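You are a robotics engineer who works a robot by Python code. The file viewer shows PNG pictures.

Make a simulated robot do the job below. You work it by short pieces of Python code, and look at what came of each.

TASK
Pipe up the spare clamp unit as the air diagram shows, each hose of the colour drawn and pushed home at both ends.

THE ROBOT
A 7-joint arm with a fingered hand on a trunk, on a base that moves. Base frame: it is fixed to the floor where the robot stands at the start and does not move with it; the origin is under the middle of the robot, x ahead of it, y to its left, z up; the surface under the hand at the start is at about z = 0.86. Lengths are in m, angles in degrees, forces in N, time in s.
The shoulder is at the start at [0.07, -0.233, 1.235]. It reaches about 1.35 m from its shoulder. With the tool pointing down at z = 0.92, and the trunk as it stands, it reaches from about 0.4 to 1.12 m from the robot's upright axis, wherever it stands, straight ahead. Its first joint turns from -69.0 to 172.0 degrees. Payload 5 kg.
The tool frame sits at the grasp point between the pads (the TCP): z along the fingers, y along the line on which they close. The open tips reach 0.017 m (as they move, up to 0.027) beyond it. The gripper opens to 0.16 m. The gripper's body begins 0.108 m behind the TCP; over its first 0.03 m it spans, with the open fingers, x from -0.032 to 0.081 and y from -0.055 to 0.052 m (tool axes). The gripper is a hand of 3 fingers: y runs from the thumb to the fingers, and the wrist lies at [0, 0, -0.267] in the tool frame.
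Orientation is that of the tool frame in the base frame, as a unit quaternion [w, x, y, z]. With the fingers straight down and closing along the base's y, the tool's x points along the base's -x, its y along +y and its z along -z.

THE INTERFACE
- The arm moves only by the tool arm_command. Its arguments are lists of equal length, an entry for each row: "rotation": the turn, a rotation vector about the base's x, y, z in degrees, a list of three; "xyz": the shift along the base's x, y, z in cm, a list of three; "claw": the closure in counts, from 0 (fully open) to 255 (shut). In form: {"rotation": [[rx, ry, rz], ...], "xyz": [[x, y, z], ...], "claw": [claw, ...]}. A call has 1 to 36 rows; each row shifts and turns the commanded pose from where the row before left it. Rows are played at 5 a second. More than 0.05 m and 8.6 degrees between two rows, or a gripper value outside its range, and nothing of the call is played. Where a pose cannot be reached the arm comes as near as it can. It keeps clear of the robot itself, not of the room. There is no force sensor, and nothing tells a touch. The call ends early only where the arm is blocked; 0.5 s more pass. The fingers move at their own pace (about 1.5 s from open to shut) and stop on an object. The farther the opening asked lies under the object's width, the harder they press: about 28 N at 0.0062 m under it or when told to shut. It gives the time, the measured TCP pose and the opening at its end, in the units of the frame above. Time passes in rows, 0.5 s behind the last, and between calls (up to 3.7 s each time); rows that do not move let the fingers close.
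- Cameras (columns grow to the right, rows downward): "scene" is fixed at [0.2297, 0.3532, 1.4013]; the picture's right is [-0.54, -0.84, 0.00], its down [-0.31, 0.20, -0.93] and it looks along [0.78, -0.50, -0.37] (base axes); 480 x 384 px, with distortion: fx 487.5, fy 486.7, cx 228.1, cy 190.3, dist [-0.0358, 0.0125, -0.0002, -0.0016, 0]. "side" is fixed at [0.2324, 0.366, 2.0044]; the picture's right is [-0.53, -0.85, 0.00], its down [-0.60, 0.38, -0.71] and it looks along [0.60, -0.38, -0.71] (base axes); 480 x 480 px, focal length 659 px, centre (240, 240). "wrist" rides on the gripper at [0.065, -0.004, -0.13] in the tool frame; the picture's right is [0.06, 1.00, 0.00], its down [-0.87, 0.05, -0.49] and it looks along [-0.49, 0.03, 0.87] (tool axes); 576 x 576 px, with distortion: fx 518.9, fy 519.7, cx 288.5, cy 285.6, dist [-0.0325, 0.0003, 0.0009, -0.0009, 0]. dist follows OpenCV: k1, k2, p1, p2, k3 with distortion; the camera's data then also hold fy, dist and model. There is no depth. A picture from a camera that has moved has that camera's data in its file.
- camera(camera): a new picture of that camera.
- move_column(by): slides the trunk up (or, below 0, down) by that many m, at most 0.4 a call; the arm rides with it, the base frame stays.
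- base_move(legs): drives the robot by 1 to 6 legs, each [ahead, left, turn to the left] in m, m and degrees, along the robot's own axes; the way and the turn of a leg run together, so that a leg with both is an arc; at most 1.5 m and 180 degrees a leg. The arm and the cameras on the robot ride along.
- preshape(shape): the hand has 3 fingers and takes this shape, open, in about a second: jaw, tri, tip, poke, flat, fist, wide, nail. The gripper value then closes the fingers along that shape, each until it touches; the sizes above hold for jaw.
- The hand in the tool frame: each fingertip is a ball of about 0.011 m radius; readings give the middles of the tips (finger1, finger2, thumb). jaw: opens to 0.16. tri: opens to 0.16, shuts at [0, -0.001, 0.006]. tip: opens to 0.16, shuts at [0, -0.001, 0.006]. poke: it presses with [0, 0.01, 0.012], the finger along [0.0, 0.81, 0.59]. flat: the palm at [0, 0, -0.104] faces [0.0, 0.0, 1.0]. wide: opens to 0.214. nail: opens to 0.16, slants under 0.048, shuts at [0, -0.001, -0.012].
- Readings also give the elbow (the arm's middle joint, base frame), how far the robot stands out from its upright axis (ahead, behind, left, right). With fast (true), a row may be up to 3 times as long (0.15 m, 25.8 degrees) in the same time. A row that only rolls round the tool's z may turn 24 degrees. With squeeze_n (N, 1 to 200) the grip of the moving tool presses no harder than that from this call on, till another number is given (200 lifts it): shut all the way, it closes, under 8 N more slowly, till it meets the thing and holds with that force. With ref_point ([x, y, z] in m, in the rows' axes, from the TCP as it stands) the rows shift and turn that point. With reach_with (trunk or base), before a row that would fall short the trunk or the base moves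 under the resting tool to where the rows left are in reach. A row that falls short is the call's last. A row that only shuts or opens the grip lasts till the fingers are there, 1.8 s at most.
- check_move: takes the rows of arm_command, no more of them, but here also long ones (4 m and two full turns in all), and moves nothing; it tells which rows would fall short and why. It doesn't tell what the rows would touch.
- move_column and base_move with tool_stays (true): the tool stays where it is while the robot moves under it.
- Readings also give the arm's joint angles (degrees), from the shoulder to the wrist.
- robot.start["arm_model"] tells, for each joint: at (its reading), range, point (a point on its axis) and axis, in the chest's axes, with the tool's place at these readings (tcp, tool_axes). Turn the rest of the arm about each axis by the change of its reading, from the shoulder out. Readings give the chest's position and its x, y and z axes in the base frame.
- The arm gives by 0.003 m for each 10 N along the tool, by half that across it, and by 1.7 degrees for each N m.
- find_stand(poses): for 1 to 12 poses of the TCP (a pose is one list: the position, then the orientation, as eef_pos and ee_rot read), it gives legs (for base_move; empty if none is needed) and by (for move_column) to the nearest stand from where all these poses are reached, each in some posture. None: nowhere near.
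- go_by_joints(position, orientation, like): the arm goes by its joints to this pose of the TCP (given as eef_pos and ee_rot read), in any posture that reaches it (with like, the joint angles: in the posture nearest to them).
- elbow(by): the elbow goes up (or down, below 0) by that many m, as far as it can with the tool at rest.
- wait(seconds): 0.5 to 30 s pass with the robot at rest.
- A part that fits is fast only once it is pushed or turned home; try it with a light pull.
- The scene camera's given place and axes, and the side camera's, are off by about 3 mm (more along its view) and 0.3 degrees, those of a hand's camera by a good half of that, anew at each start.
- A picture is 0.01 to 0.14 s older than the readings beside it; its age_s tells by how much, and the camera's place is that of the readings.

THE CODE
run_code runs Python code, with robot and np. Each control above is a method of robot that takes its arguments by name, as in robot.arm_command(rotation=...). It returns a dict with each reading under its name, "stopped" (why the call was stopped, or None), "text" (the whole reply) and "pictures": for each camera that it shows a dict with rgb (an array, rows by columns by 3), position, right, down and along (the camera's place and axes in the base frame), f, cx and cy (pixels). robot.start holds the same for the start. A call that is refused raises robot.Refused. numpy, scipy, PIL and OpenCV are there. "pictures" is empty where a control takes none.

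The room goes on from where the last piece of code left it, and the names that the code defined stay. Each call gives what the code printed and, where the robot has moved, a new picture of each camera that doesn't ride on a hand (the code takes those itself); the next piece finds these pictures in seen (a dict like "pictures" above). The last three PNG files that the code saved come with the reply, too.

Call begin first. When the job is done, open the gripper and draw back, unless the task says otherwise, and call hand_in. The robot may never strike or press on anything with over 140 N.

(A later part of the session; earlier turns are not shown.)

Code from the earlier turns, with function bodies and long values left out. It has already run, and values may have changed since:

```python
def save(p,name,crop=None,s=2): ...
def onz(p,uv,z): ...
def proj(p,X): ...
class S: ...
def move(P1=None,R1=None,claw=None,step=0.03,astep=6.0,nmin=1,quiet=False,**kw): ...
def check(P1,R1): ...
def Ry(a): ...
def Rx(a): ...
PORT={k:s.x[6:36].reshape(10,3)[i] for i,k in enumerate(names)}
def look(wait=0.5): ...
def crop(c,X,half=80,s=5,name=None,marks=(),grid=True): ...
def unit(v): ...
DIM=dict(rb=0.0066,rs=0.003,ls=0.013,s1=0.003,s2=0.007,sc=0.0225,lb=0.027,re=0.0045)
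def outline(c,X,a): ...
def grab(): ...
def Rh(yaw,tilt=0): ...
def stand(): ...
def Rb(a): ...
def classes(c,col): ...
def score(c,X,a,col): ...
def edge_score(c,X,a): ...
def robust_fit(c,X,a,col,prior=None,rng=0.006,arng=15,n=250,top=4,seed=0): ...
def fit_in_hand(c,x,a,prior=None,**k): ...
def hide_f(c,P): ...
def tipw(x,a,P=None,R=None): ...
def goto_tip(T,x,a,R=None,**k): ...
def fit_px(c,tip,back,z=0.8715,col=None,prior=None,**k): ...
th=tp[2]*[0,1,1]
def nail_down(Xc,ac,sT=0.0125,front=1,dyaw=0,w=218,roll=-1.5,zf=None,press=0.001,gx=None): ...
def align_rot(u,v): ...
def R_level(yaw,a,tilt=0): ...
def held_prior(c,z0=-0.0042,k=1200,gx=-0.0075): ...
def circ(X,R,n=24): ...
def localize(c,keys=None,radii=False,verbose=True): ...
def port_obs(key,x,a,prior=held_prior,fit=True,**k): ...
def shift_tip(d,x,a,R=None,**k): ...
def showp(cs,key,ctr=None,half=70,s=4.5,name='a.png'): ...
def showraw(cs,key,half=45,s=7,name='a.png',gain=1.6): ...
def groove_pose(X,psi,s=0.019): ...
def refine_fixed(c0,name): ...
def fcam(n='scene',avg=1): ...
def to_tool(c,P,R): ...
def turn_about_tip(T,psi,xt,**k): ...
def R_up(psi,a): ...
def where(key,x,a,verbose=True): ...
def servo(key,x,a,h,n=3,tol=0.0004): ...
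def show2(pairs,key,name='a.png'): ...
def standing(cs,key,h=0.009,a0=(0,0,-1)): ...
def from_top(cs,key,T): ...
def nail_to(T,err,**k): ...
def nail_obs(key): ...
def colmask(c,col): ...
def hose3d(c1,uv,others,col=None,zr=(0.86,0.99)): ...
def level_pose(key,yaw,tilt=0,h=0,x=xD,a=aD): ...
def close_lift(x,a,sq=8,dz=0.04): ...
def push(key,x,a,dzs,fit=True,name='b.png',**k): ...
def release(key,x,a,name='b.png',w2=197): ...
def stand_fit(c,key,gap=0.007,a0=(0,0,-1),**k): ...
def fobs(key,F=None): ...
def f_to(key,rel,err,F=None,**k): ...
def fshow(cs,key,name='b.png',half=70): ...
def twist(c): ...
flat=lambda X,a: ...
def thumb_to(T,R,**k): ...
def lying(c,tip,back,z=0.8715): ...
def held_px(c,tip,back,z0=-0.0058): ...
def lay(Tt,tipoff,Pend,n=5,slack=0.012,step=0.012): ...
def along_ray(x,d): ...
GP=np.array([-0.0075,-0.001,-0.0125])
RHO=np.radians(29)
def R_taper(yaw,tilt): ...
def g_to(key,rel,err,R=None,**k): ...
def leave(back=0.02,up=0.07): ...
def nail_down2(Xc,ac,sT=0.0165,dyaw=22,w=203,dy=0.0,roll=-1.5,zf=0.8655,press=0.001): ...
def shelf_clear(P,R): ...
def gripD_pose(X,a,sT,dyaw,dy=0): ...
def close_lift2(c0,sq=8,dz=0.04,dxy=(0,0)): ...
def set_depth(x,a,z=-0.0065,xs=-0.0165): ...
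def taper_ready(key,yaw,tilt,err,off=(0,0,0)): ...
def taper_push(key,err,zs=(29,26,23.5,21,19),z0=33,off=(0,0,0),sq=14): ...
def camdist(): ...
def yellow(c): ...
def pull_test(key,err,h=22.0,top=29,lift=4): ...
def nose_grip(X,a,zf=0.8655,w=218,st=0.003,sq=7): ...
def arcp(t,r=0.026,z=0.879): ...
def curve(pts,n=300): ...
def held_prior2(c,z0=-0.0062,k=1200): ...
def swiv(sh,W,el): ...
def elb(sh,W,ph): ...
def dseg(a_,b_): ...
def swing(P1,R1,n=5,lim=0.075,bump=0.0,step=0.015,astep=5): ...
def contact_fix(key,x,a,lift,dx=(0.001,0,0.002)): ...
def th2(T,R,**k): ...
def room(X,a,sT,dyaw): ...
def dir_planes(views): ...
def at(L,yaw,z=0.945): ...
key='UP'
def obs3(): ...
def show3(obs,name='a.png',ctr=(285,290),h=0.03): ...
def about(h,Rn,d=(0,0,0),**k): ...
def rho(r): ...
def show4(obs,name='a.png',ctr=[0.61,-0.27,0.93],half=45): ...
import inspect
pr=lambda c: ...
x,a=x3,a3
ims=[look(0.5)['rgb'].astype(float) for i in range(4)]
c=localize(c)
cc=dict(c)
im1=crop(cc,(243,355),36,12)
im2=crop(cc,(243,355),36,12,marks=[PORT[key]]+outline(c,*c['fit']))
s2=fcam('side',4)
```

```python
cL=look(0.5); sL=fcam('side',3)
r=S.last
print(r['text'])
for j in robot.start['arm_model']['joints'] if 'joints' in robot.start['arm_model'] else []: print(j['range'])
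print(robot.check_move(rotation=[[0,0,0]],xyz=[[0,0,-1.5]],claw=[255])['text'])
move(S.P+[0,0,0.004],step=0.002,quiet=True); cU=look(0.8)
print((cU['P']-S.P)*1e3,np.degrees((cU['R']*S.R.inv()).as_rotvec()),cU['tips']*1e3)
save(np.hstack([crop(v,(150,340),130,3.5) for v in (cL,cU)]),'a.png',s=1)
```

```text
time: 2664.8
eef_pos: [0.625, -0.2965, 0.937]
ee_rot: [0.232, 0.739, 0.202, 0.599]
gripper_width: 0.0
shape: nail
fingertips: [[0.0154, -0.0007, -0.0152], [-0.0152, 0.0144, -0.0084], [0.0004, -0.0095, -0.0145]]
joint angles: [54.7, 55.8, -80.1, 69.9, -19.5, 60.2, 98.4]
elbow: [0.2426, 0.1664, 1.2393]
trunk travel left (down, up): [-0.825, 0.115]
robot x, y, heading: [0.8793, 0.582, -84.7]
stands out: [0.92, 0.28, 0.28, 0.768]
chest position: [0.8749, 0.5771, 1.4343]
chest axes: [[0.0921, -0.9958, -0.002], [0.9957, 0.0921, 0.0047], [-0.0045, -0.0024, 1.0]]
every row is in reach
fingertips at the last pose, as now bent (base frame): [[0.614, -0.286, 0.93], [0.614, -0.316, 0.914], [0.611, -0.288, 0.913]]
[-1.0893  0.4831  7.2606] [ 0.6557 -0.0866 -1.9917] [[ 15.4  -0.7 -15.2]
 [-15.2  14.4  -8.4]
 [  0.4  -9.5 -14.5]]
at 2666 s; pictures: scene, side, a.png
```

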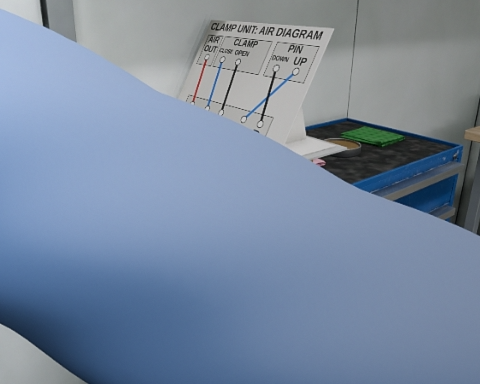

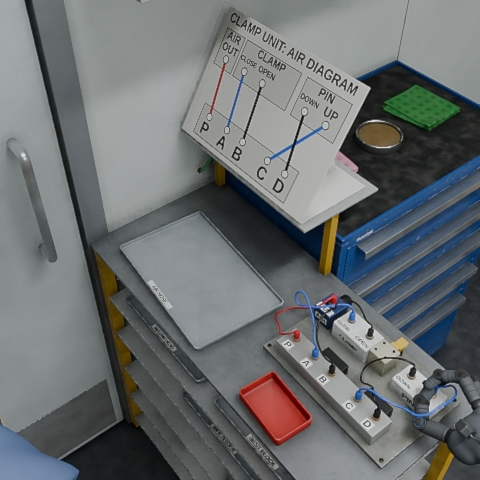

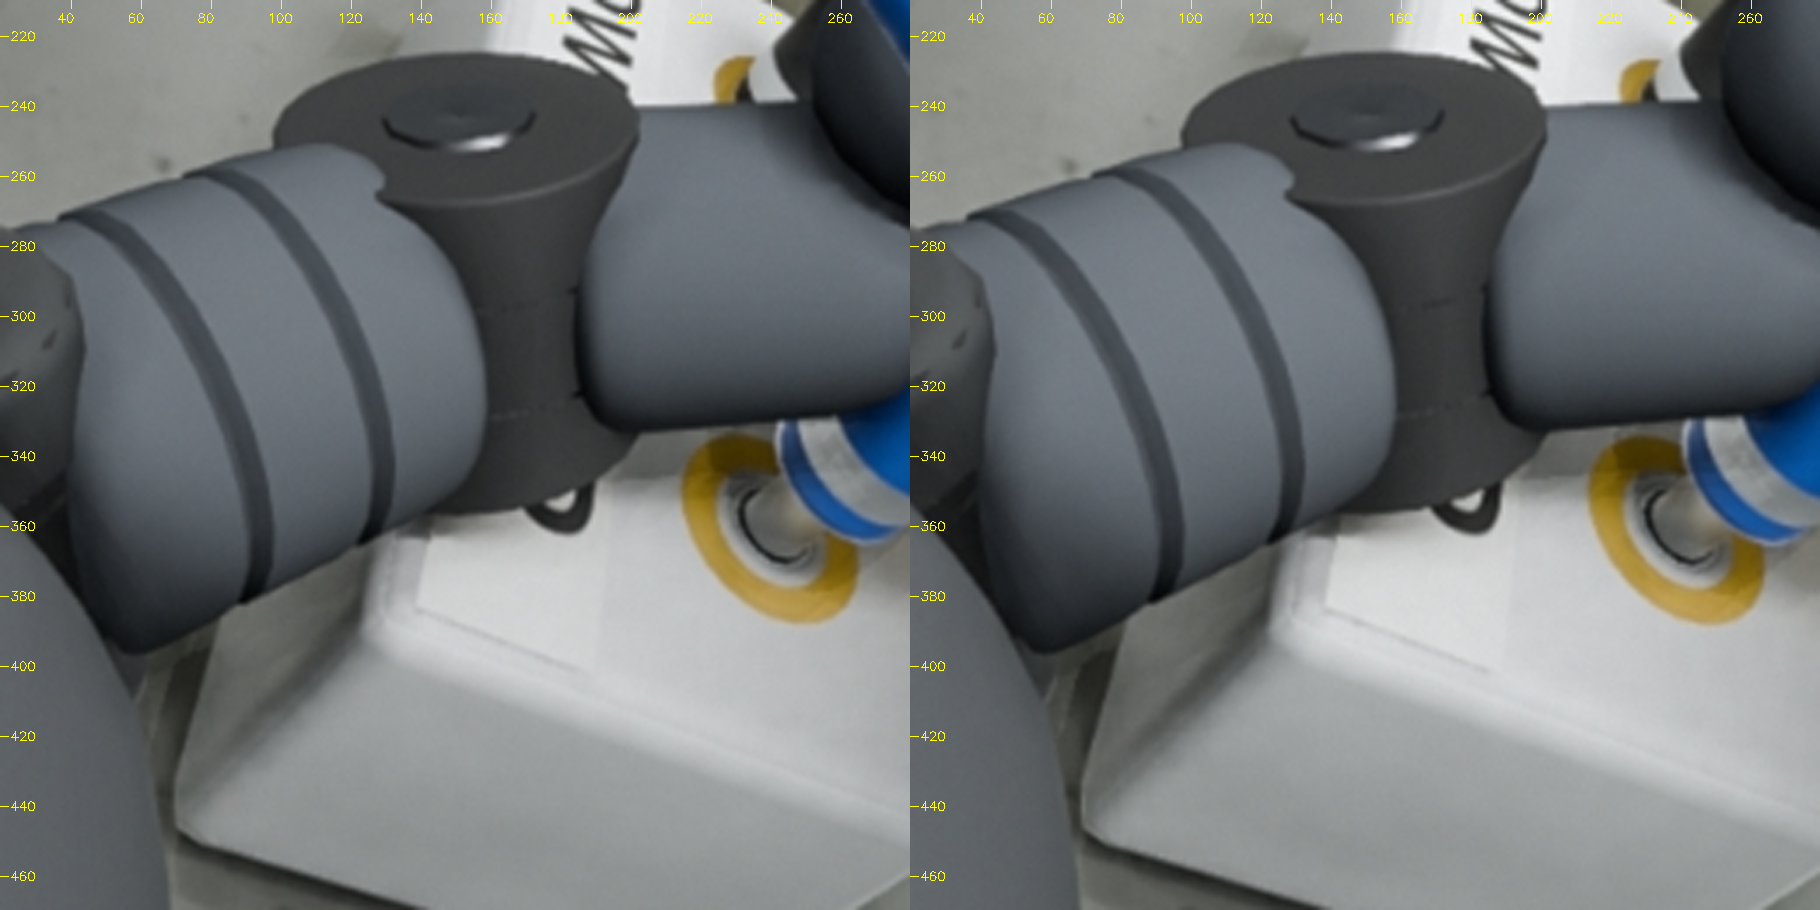

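```python
print(DIM,GP)
c=dict(cU); c['ft']=(x,a); c=localize(c)
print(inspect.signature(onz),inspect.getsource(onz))
def rayt(c,px):
    p=onz(c,px,0.5); d=unit(p-c['position']); return c['R'].inv().apply(c['position']-c['P']),c['R'].inv().apply(d)
for h in (0.011,0.012,0.013,0.014):
    o_,d=rayt(c,(150,245)); t=(h-o_[0])/d[0]; J=o_+t*d
    pts=[]
    for px in [(97.5,248),(202,243),(150,268)]:
        o_,d=rayt(c,px); t=(h-o_[0])/d[0]; pts.append(np.linalg.norm(o_+t*d-J))
    o_,d=rayt(c,(160,355.5)); t=(-h-o_[0])/d[0]; Bq=o_+t*d
    print(h,np.round(J*1e3,1),np.round(np.array(pts)*1e3,1),'bottom edge',np.round(Bq*1e3,1),np.round(np.linalg.norm((Bq-J)[1:])*1e3,1))
for z in (0.9098,0.908,0.906):
    print(z,[np.round(onz(c,px,z),4) for px in [(125,392),(128,365),(139,384),(142,364),(279,455)]])
print('P',c['P'],c['R'].as_matrix())
print('tips world',c['P']+c['R'].apply(c['tips']))
```

```text
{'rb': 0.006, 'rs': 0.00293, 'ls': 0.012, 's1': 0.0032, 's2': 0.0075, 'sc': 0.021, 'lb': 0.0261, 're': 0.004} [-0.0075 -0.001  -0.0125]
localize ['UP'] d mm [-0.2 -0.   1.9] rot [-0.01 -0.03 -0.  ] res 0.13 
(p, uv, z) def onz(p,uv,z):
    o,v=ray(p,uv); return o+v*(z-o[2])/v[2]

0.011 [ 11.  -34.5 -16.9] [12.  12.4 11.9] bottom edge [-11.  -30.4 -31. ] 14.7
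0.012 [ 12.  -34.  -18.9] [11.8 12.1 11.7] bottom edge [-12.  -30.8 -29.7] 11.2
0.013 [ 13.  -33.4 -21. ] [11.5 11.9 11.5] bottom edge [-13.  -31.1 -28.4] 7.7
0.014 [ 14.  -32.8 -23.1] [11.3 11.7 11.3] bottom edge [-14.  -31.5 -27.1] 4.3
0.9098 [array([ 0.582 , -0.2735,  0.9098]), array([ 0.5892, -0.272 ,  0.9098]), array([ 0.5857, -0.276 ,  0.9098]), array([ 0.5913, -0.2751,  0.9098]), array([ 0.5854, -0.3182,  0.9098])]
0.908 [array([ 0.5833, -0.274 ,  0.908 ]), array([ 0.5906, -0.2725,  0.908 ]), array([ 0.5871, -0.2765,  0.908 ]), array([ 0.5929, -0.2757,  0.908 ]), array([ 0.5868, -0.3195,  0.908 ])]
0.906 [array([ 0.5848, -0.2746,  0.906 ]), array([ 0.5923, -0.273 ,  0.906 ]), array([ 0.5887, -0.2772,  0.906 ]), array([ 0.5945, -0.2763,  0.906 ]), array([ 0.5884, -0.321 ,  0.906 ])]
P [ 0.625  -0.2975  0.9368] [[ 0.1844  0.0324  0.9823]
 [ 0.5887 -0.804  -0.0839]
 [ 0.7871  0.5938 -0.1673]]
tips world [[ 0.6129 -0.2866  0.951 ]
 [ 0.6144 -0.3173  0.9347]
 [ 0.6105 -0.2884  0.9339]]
at 2666 s; pictures: none, as the robot has not moved
```

```python
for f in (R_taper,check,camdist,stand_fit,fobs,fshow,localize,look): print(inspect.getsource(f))
c=look(0.5); c['ft']=(x,a); c=localize(c)
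T=c['P']+c['R'].apply(c['tips']); n=unit(T[2]-T[1]); print('pinch line',n)
H=np.array([PORT[key][0],PORT[key][1],(T[1][2]+T[2][2])/2]); h=c['R'].inv().apply(H-c['P']); print('h',h)
from scipy.spatial.transform import Rotation as Rot
n[2]=0; n=unit(n)
for th in (0,10,20,30,40,50,60,70):
    Rn=Rot.from_rotvec(np.radians(th)*n)*c['R']
    J=H+Rn.apply(np.array([0,-0.034,-0.019])-h); J2=H+Rn.apply(np.array([0,-0.058,-0.045])-h)
    print(th,np.round(J,4),np.round(J2,4),np.round(Rn.apply([0,0,1]),2))
for th in (30,50,70):
    Rn=Rot.from_rotvec(np.radians(th)*n)*S.R; Hs=S.P+S.R.apply(h)
    print(th); print(check(Hs-Rn.apply(h),Rn))
```

```text
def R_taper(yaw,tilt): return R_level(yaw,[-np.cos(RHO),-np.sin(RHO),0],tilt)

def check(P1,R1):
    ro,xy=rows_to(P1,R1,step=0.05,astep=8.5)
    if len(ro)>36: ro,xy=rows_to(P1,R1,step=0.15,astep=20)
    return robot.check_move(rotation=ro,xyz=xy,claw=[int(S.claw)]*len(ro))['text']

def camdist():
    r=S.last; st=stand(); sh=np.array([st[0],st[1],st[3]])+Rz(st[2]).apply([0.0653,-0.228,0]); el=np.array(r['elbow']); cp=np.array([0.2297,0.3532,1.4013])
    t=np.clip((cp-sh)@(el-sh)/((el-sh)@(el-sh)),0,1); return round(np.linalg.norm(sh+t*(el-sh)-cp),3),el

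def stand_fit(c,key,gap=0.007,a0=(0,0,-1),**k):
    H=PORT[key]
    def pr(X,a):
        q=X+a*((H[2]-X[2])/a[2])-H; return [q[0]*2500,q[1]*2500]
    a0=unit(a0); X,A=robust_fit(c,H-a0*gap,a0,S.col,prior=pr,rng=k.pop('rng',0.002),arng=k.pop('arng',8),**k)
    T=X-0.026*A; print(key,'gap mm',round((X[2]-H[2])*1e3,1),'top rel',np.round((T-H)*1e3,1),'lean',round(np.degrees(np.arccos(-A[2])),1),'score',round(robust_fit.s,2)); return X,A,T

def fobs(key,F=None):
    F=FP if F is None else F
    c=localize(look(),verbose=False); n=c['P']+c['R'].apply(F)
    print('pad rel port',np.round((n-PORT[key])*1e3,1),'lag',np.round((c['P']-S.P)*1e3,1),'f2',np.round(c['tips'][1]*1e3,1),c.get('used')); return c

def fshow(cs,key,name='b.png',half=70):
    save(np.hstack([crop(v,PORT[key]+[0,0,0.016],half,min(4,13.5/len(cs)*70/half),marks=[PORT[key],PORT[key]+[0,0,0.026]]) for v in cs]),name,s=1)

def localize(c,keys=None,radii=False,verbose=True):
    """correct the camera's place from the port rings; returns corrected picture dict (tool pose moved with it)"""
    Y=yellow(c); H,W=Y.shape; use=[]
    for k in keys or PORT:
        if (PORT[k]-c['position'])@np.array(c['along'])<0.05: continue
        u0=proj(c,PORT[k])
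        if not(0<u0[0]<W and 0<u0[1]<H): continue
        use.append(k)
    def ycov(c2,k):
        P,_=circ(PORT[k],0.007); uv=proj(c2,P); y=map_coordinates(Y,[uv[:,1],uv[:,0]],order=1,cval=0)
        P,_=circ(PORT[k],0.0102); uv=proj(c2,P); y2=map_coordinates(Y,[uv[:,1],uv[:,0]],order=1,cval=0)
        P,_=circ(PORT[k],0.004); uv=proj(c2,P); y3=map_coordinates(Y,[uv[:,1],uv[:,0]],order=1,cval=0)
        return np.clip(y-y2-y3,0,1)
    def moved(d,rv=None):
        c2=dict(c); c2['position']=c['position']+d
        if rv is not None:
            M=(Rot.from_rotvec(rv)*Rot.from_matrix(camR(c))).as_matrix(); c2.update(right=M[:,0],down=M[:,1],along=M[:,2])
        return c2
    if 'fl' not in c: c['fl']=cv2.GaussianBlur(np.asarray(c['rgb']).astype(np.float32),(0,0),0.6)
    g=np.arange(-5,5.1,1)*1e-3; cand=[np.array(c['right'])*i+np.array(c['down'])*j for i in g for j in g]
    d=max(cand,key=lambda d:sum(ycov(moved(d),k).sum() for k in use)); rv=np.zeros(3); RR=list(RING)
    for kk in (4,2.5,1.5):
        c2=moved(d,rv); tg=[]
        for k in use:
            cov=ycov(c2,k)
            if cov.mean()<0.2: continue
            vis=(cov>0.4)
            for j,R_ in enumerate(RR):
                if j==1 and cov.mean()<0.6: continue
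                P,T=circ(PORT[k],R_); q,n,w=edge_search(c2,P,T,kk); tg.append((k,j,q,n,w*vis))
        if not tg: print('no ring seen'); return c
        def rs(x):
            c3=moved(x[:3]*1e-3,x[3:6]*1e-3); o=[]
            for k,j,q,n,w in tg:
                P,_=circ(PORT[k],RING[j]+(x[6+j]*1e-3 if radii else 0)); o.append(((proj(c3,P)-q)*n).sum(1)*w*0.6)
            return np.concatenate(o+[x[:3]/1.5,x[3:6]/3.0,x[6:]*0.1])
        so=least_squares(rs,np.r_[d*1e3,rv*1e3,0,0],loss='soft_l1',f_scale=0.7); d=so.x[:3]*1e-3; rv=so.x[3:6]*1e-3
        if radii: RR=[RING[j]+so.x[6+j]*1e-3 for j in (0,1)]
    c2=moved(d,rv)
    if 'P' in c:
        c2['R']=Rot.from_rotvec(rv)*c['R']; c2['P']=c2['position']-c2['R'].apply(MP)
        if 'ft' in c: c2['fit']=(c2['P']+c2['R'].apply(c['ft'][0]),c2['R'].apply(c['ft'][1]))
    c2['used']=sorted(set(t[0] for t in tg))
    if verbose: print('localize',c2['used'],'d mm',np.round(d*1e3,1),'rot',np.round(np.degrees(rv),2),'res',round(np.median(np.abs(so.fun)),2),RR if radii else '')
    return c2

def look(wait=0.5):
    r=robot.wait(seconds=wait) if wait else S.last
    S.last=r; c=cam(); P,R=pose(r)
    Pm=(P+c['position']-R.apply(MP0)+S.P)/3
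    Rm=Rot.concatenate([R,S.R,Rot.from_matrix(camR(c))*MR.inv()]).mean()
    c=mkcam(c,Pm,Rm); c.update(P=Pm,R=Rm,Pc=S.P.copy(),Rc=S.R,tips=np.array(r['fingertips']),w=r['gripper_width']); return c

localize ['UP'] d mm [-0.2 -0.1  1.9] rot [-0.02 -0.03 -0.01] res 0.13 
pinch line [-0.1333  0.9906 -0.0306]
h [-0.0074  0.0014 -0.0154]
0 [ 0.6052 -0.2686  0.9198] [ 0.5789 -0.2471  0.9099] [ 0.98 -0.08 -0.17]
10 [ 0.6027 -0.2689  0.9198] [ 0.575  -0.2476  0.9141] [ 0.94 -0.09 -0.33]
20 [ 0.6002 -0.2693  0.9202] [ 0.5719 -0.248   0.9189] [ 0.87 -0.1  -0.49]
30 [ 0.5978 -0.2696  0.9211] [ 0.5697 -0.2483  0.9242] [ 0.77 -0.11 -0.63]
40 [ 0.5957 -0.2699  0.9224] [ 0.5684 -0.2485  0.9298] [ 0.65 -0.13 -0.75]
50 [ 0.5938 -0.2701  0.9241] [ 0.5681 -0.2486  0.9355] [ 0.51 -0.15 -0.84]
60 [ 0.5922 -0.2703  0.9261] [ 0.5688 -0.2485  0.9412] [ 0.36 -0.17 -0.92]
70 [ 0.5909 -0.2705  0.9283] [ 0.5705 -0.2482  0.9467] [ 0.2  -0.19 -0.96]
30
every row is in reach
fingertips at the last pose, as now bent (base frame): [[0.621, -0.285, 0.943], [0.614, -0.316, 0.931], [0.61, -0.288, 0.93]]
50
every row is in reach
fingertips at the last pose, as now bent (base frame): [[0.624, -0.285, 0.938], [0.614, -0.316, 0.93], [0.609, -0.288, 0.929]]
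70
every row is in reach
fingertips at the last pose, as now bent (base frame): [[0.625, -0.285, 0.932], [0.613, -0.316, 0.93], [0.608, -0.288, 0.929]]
at 2667 s; pictures: scene, side
```

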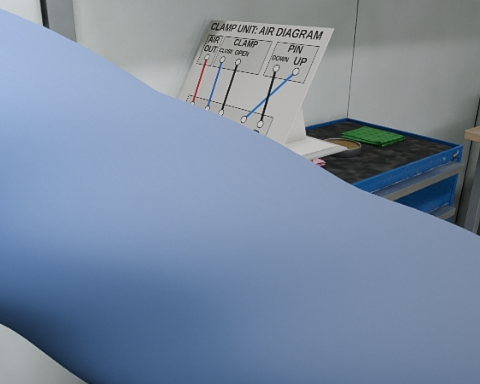

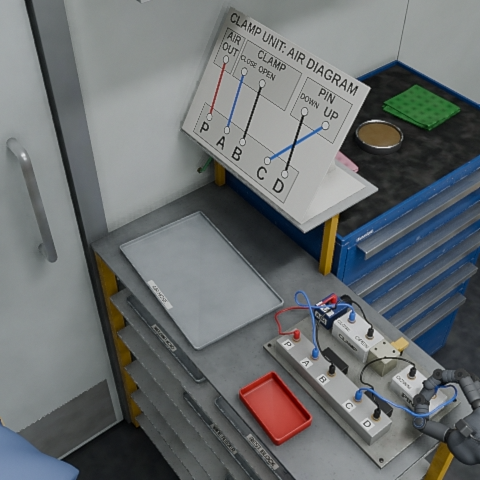

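```python
h=np.array([-0.0074,0.0014,-0.0154]); JT=np.array([0,-0.034,-0.019])
G=dict(gap=0.0098,a=np.array([0,0,-1.]))
def pobs(fit=True):
    c=localize(look(0.6),verbose=False)
    H=c['P']+c['R'].apply(h); J=c['P']+c['R'].apply(JT); ye=-0.2715+(J[0]-0.603)*0.096
    cl=np.hypot(max(J[1]-ye,0),J[2]-0.9075)
    print('pinch',np.round((H-PORT[key])*1e3,1),'joint dist',round(cl*1e3,1),'lag',np.round((c['P']-S.P)*1e3,1),'rot',np.round(np.degrees((c['R']*S.R.inv()).as_rotvec()),1),'tips',np.round(c['tips'].ravel()*1e3,1))
    if fit:
        X,A,T=stand_fit(c,key,G['gap'],G['a'],rng=0.002,arng=5); c['fit']=(X,A); G['gap']=X[2]-PORT[key][2]; G['a']=A
    return c
def pshow(cs,name='a.png',half=65):
    save(np.hstack([crop(v,proj(v,PORT[key]+[0,0,0.012]),half,min(6,14/len(cs)*65/half),marks=[PORT[key]]+(outline(v,*v['fit']) if 'fit' in v else [])) for v in cs]),name,s=1)
c0=pobs()
move(quiet=True,squeeze_n=8); robot.wait(seconds=0.8); c1=pobs()
about(h,Rx(4)*S.R); c2=pobs()
pshow([c0,c1,c2])
```

```text
pinch [ 0.  -0.  24.4] joint dist 12.5 lag [-1.3  0.4  9.2] rot [ 0.6 -0.1 -2. ] tips [ 15.4  -0.7 -15.2 -15.2  14.4  -8.4   0.4  -9.5 -14.5]
UP gap mm 9.4 top rel [-2.3  0.5 35.4] lean 3.8 score 4.69
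pinch [-0.1 -0.3 24.6] joint dist 12.6 lag [-1.4  0.1  9.4] rot [ 0.7 -0.1 -2. ] tips [ 16.    1.4 -13.6 -14.7  14.1  -8.1  -0.2  -9.6 -14.6]
UP gap mm 9.4 top rel [-1.6  0.2 35.4] lean 2.5 score 4.68
pinch [-0.1 -0.7 22.7] joint dist 13.0 lag [-1.4 -0.3  7.5] rot [ 0.3 -0.  -2. ] tips [ 16.    1.4 -13.6 -14.7  14.1  -8.1  -0.1 -11.2 -14.3]
UP gap mm 8.9 top rel [-4.1  1.3 34.7] lean 7.1 score 4.59
at 2671 s; pictures: scene, side, a.png
```

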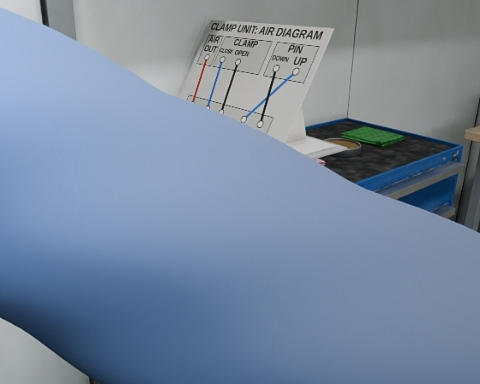

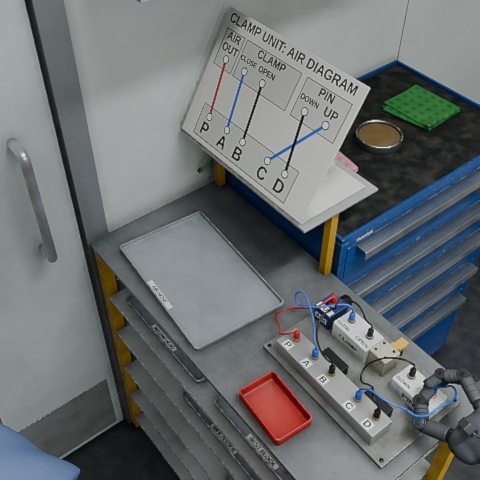

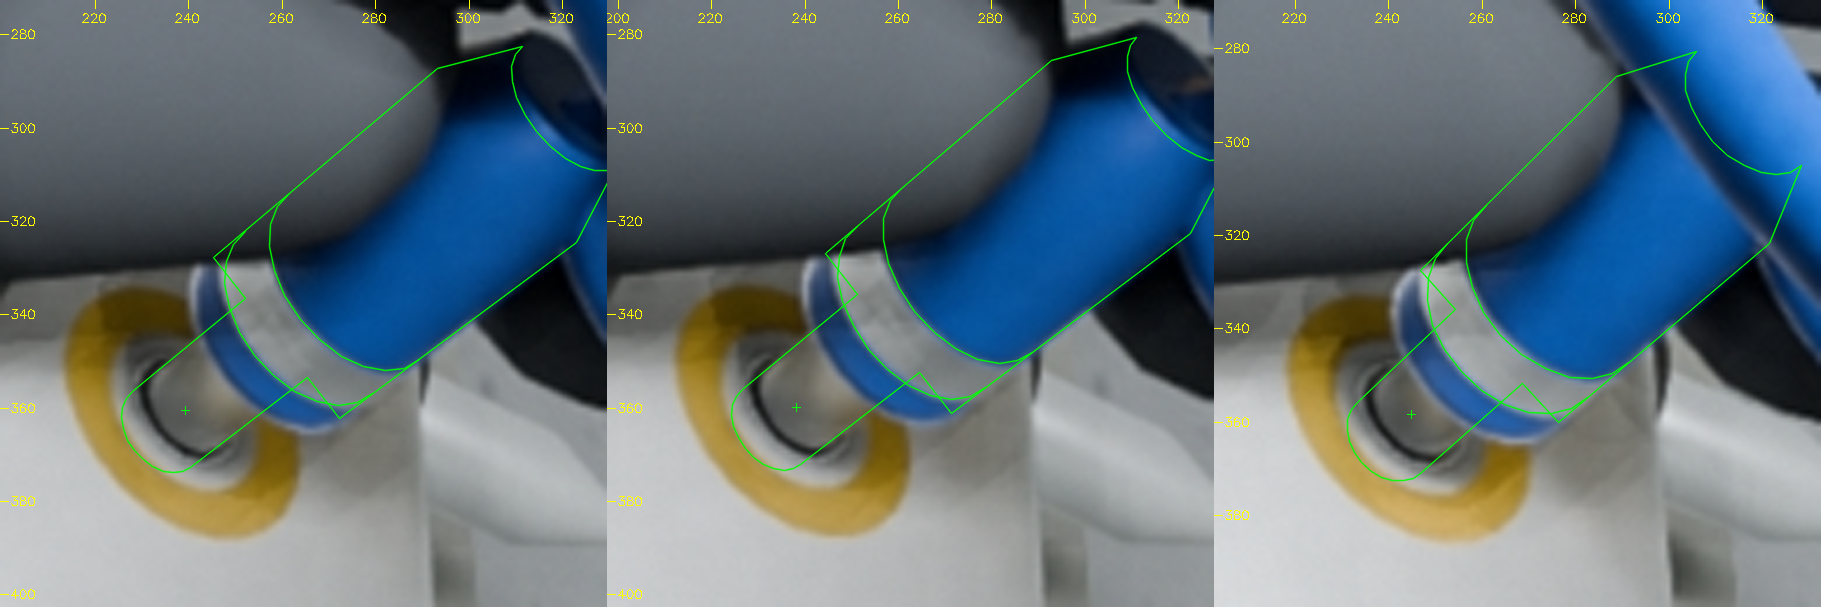

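```python
def pfit(c,wp=900):
    H0=PORT[key]; Hp=c['P']+c['R'].apply(h)
    def prr(X,a_):
        q=X+a_*((H0[2]-X[2])/a_[2])-H0; q2=X+a_*((Hp[2]-X[2])/a_[2])-Hp
        v=unit((Hp-c['position'])*[1,1,0])
        return [q[0]*2500,q[1]*2500,(q2@v)*wp*2]
    a0=unit(H0-Hp); X,A=robust_fit(c,H0-a0*G['gap'],a0,S.col,prior=prr,rng=0.002,arng=3)
    Tp=X-0.026*A; G['gap']=X[2]-H0[2]; c['fit']=(X,A)
    print('  gap',round(G['gap']*1e3,1),'top rel',np.round((Tp-H0)*1e3,1),'pinch behind shoulder',round((Hp[2]-X[2])*1e3,1),'score',round(robust_fit.s,2))
def pob():
    c=pobs(False); pfit(c); return c
G['gap']=0.008
c0=pob()
about(h,Ry(8)*S.R); c1=pob()
about(h,Rx(2)*Ry(7)*S.R,[0,0.0004,-0.0008]); c2=pob()
pshow([c0,c1,c2]); print(camdist())
```

```text
pinch [-0.2 -0.7 22.7] joint dist 13.0 lag [-1.5 -0.2  7.5] rot [ 0.3 -0.  -2. ] tips [ 16.    1.4 -13.6 -14.7  14.1  -8.1  -0.1 -11.2 -14.3]
  gap 6.6 top rel [ 0.2 -1.2 32.6] pinch behind shoulder 16.2 score 4.34
pinch [ 2.1 -1.3 22.2] joint dist 12.9 lag [ 0.8 -0.9  7. ] rot [-0.  -0.1 -2.1] tips [ 16.    1.4 -13.6 -14.9  13.   -9.1  -0.1 -11.2 -14.3]
  gap 7.2 top rel [ 1.9 -0.9 33.1] pinch behind shoulder 15.1 score 3.8
pinch [ 0.5  0.  20.6] joint dist 13.6 lag [-0.8  0.1  6.1] rot [-0.4  0.  -1.9] tips [ 16.    1.4 -13.6 -14.9  13.   -9.1  -0.1 -11.2 -14.3]
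  gap 6.3 top rel [-1.6  1.2 32.3] pinch behind shoulder 14.3 score 4.23
(np.float64(0.176), array([0.2303, 0.1501, 1.2898]))
at 2675 s; pictures: scene, side, a.png
```

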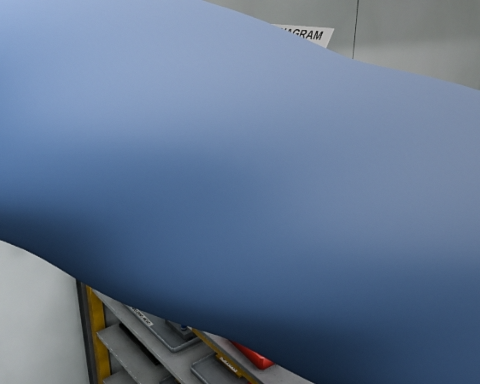

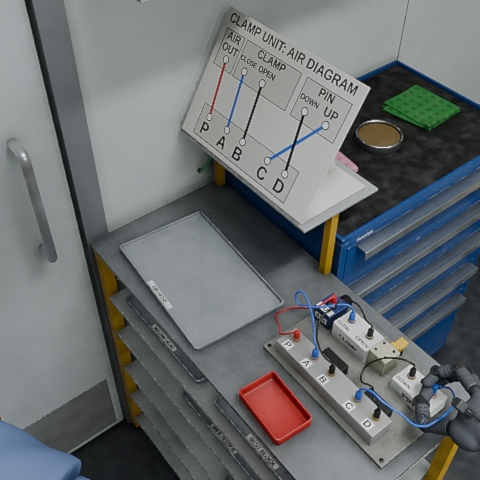

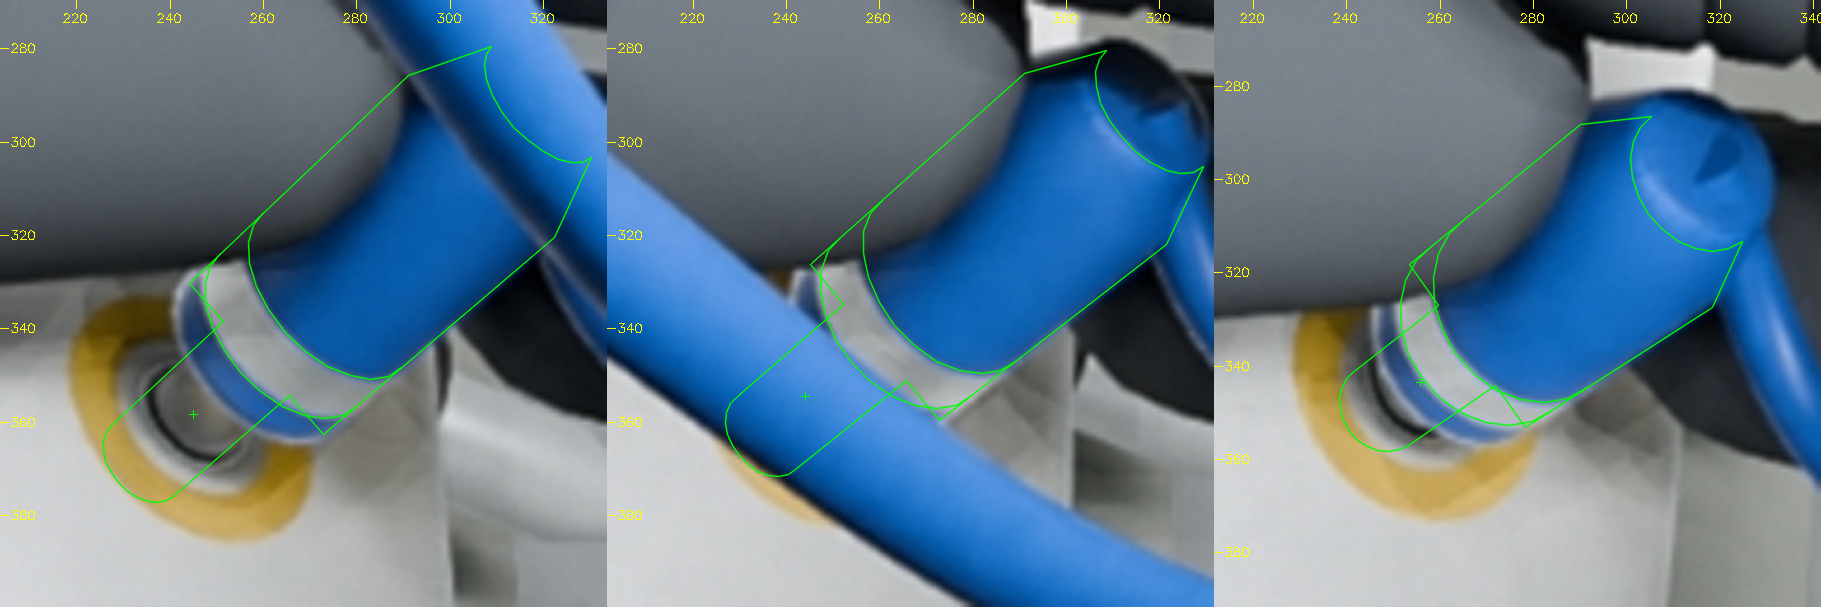

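```python
about(h,Rx(1.5)*Ry(6)*S.R,[0,0.0002,-0.0006]); c0=pob()
about(h,Rx(1.5)*Ry(6)*S.R,[0,0.0002,-0.0006]); c1=pob()
move(quiet=True,squeeze_n=28); robot.wait(seconds=0.8); c2=pob()
pshow([c0,c1,c2]); print(camdist()); save(c2['rgb'],'b.png',s=1.5)
```

```text
pinch [ 1.2 -0.6 19.8] joint dist 14.3 lag [-0.1 -0.7  5.8] rot [-0.5  0.2 -1.9] tips [ 16.    1.4 -13.6 -14.9  13.   -9.1  -0.1 -11.2 -14.3]
  gap 5.9 top rel [-0.4  0.6 31.9] pinch behind shoulder 13.9 score 4.23
pinch [ 0.8 -0.3 20. ] joint dist 16.3 lag [-0.5 -0.6  6.7] rot [-0.8  0.1 -1.8] tips [ 16.    1.4 -13.6 -14.9  13.   -9.1  -0.1 -11.2 -14.3]
  gap 5.0 top rel [-0.3  0.1 31. ] pinch behind shoulder 15.1 score 4.05
pinch [ 1.1 -0.8 19. ] joint dist 15.2 lag [-0.2 -1.1  5.6] rot [-0.8  0.1 -1.8] tips [ 14.9   0.3 -14.9 -14.9  13.   -9.1   0.6  -9.2 -15.1]
  gap 5.0 top rel [-0.8 -1.9 30.9] pinch behind shoulder 14.1 score 4.11
(np.float64(0.184), array([0.2416, 0.1269, 1.3263]))
at 2680 s; pictures: scene, side, a.png, b.png
```

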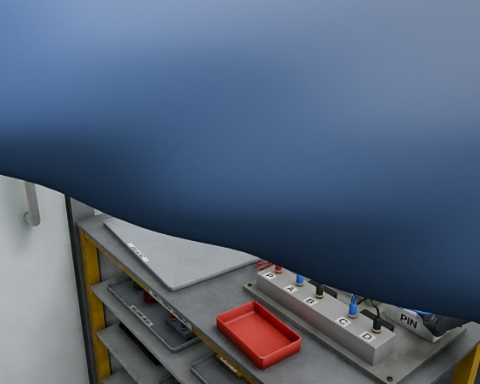

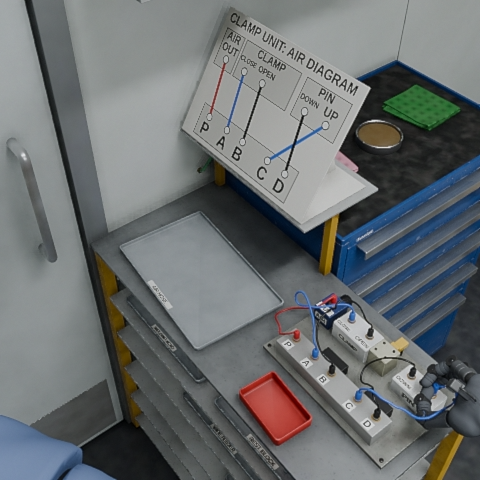

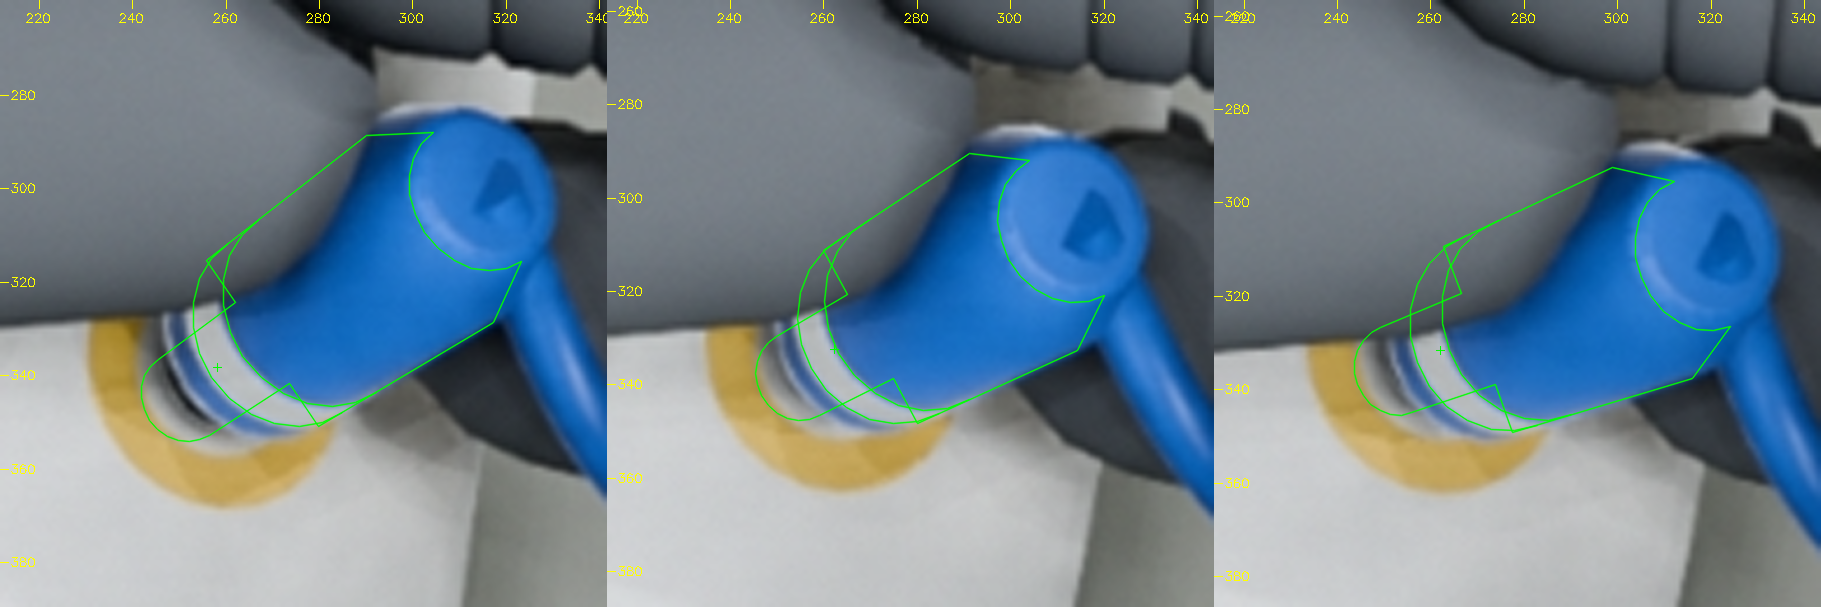

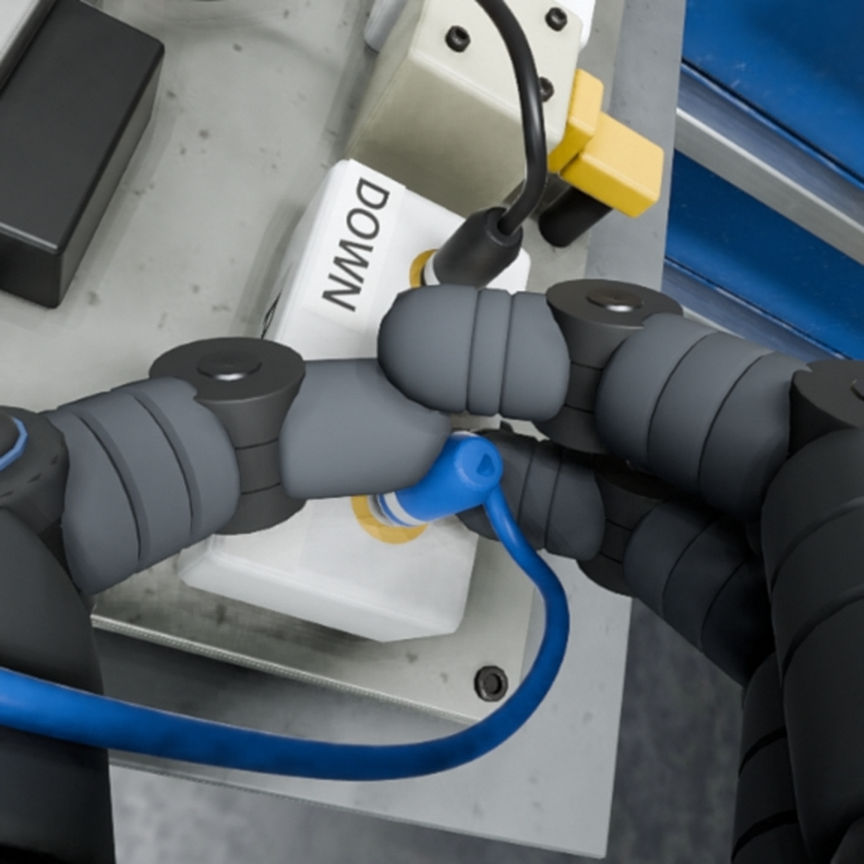

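```python
cs=[]
for i in range(3):
    about(h,Rx(0.7)*Ry(1.5)*S.R,[0,0.0003 if i==0 else 0,-0.0015]); cs.append(pob())
pshow(cs)
```

```text
pinch [ 1.2 -0.6 18.6] joint dist 15.4 lag [-0.1 -1.2  6.7] rot [-1.  -0.  -1.6] tips [ 14.9   0.3 -14.9 -14.9  13.   -9.1   0.6  -9.2 -15.1]
  gap 5.0 top rel [-0.4 -2.  30.9] pinch behind shoulder 13.6 score 4.14
pinch [ 1.4 -1.  18.5] joint dist 15.9 lag [ 0.1 -1.6  8.1] rot [-1.   0.1 -1.8] tips [ 14.9   0.3 -14.9 -14.9  13.   -9.1   0.6  -9.2 -15.1]
  gap 5.1 top rel [-0.3 -2.8 31. ] pinch behind shoulder 13.4 score 4.15
pinch [ 1.4 -1.  19. ] joint dist 16.9 lag [ 0.  -1.6 10.2] rot [-1.3 -0.  -1.6] tips [ 14.9   0.3 -14.9 -14.9  13.   -9.1   0.6  -9.2 -15.1]
  gap 5.5 top rel [-0.2 -3.  31.4] pinch behind shoulder 13.5 score 4.08
at 2683 s; pictures: scene, side, a.png
```

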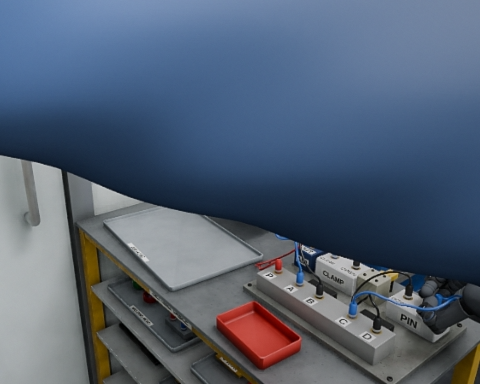

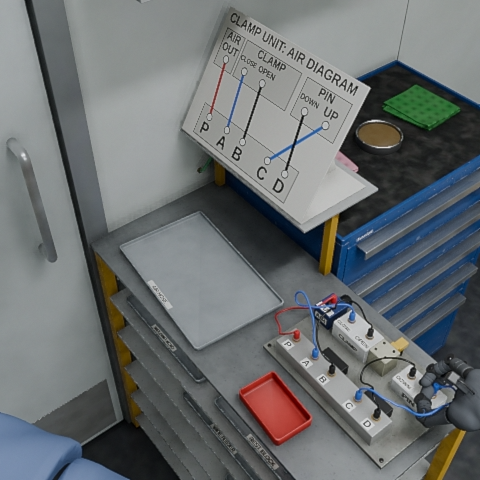

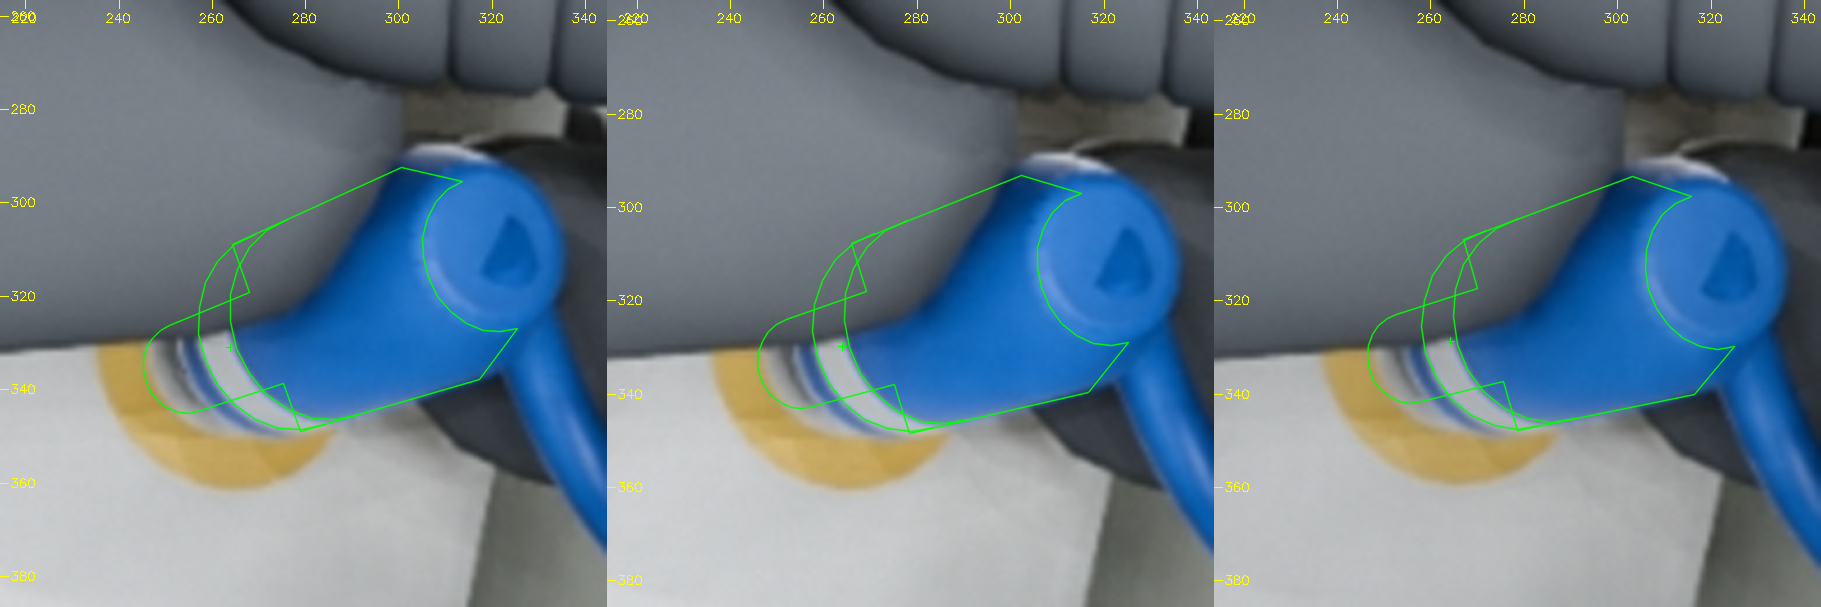

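```python
cs=[]
for d in ([-0.0003,0.0012,0],[0,0.0012,0],[0,0.0005,-0.001]):
    about(h,S.R,d); cs.append(pob())
pshow(cs)
s1=fcam('scene',3); save(crop(s1,PORT[key]+[0,0,0.02],30,14,marks=[PORT[key]]),'c.png',s=1)
```

```text
pinch [ 0.7 -0.6 18.7] joint dist 16.8 lag [-0.3 -2.5  9.9] rot [-1.1  0.1 -1.8] tips [ 14.9   0.3 -14.9 -14.9  13.   -9.1  -1.1  -7.9 -14.6]
  gap 4.8 top rel [-0.9 -3.2 30.6] pinch behind shoulder 14.0 score 3.86
pinch [ 0.9  0.2 18.7] joint dist 17.1 lag [-0.1 -2.8  9.8] rot [-1.1  0.1 -1.8] tips [ 14.9   0.3 -14.9 -15.1  15.3  -9.9  -1.1  -7.9 -14.6]
  gap 5.2 top rel [-0.6 -2.  31.1] pinch behind shoulder 13.5 score 3.74
pinch [ 0.8  0.3 18.2] joint dist 16.6 lag [-0.2 -3.2 10.3] rot [-1.1  0.1 -1.8] tips [ 14.9   0.3 -14.9 -15.1  15.3  -9.9  -1.1  -7.9 -14.6]
  gap 4.3 top rel [-1.  -2.  30.2] pinch behind shoulder 13.9 score 3.8
at 2686 s; pictures: scene, side, a.png, c.png
```

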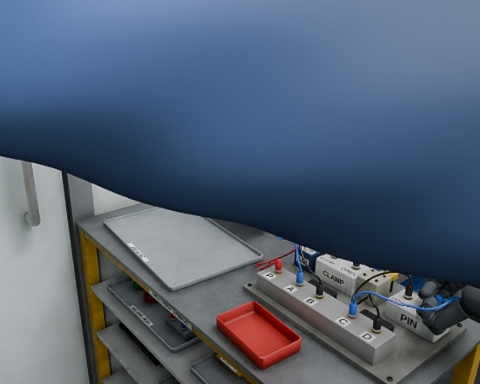

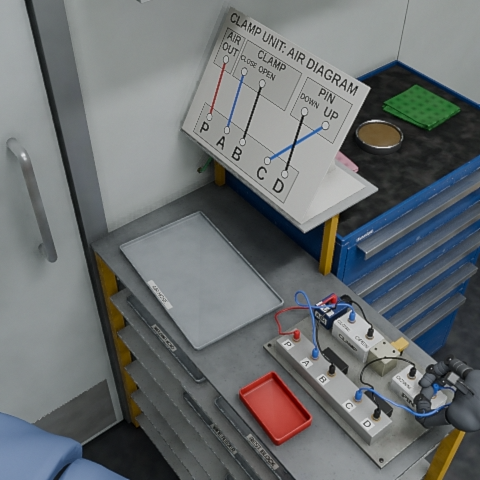

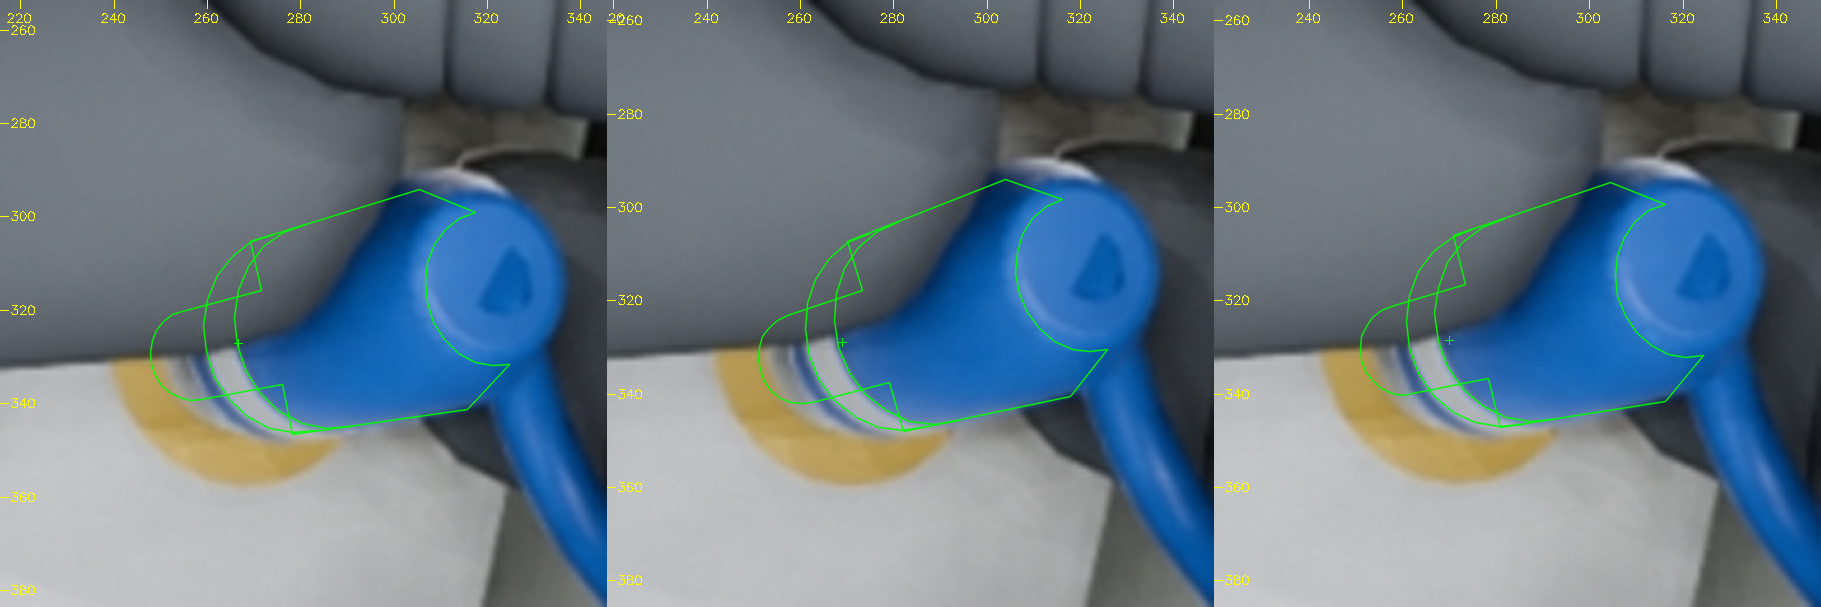

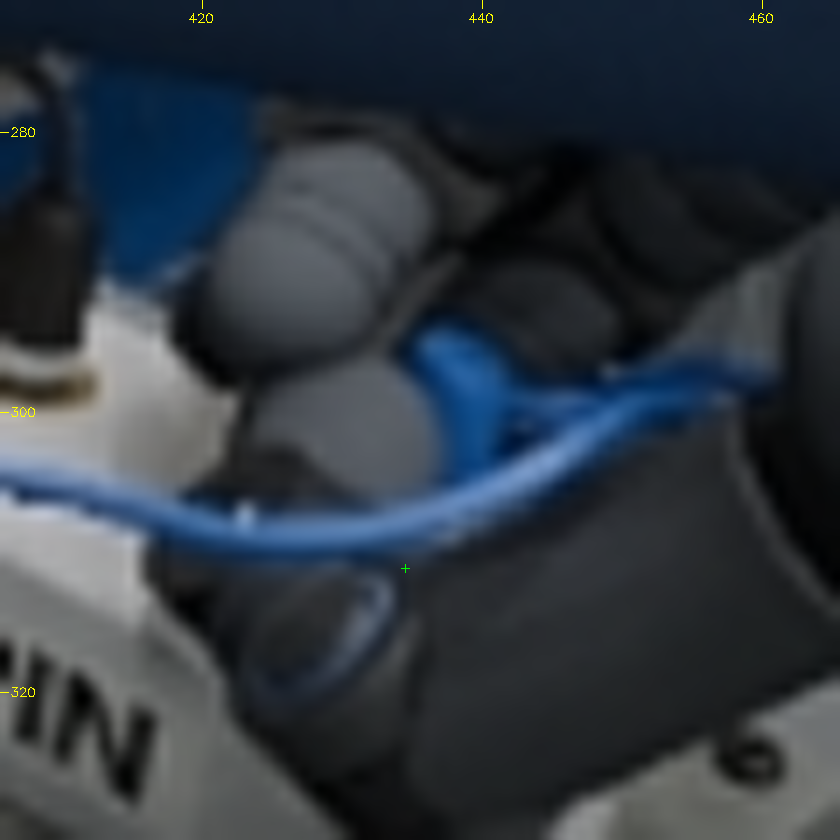

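```python
print(np.degrees(RHO))
cs=[]
about(h,S.R,[0,-0.0022,0.003]); cs.append(pob())
move(quiet=True,squeeze_n=4); robot.wait(seconds=1.0); cs.append(pob())
pshow(cs)
c=cs[-1]
for yaw in (-10,-5,0,5):
    print(yaw,[np.round(np.degrees((R_taper(yaw,t)*c['R'].inv()).as_rotvec()),0) for t in (30,35,40,45)])
```

```text
29.000000000000004
pinch [ 0.7 -0.  18.6] joint dist 16.9 lag [-0.3 -1.4  7.7] rot [-1.   0.1 -1.8] tips [ 14.9   0.3 -14.9 -14.1  14.7  -8.7  -1.1  -7.9 -14.6]
  gap 4.4 top rel [-0.8 -2.6 30.3] pinch behind shoulder 14.2 score 3.77
pinch [ 0.1  0.5 18.5] joint dist 17.1 lag [-0.9 -0.8  7.6] rot [-0.9  0.2 -2. ] tips [ 15.    4.3 -13.5 -14.9  14.6  -8.1  -0.6 -11.2 -13.8]
  gap 2.7 top rel [-1.5 -0.3 28.7] pinch behind shoulder 15.8 score 3.92
-10 [array([ -3., -11.,  -8.]), array([-2., -6., -8.]), array([-2., -1., -8.]), array([-1.,  3., -8.])]
-5 [array([ -2., -12.,  -3.]), array([-2., -7., -3.]), array([-1., -2., -3.]), array([-1.,  3., -3.])]
0 [array([ -2., -12.,   2.]), array([-1., -7.,  2.]), array([-1., -2.,  2.]), array([-1.,  3.,  2.])]
5 [array([ -1., -12.,   7.]), array([-1., -7.,  7.]), array([-1., -2.,  7.]), array([-1.,  3.,  7.])]
at 2689 s; pictures: scene, side, a.png
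```

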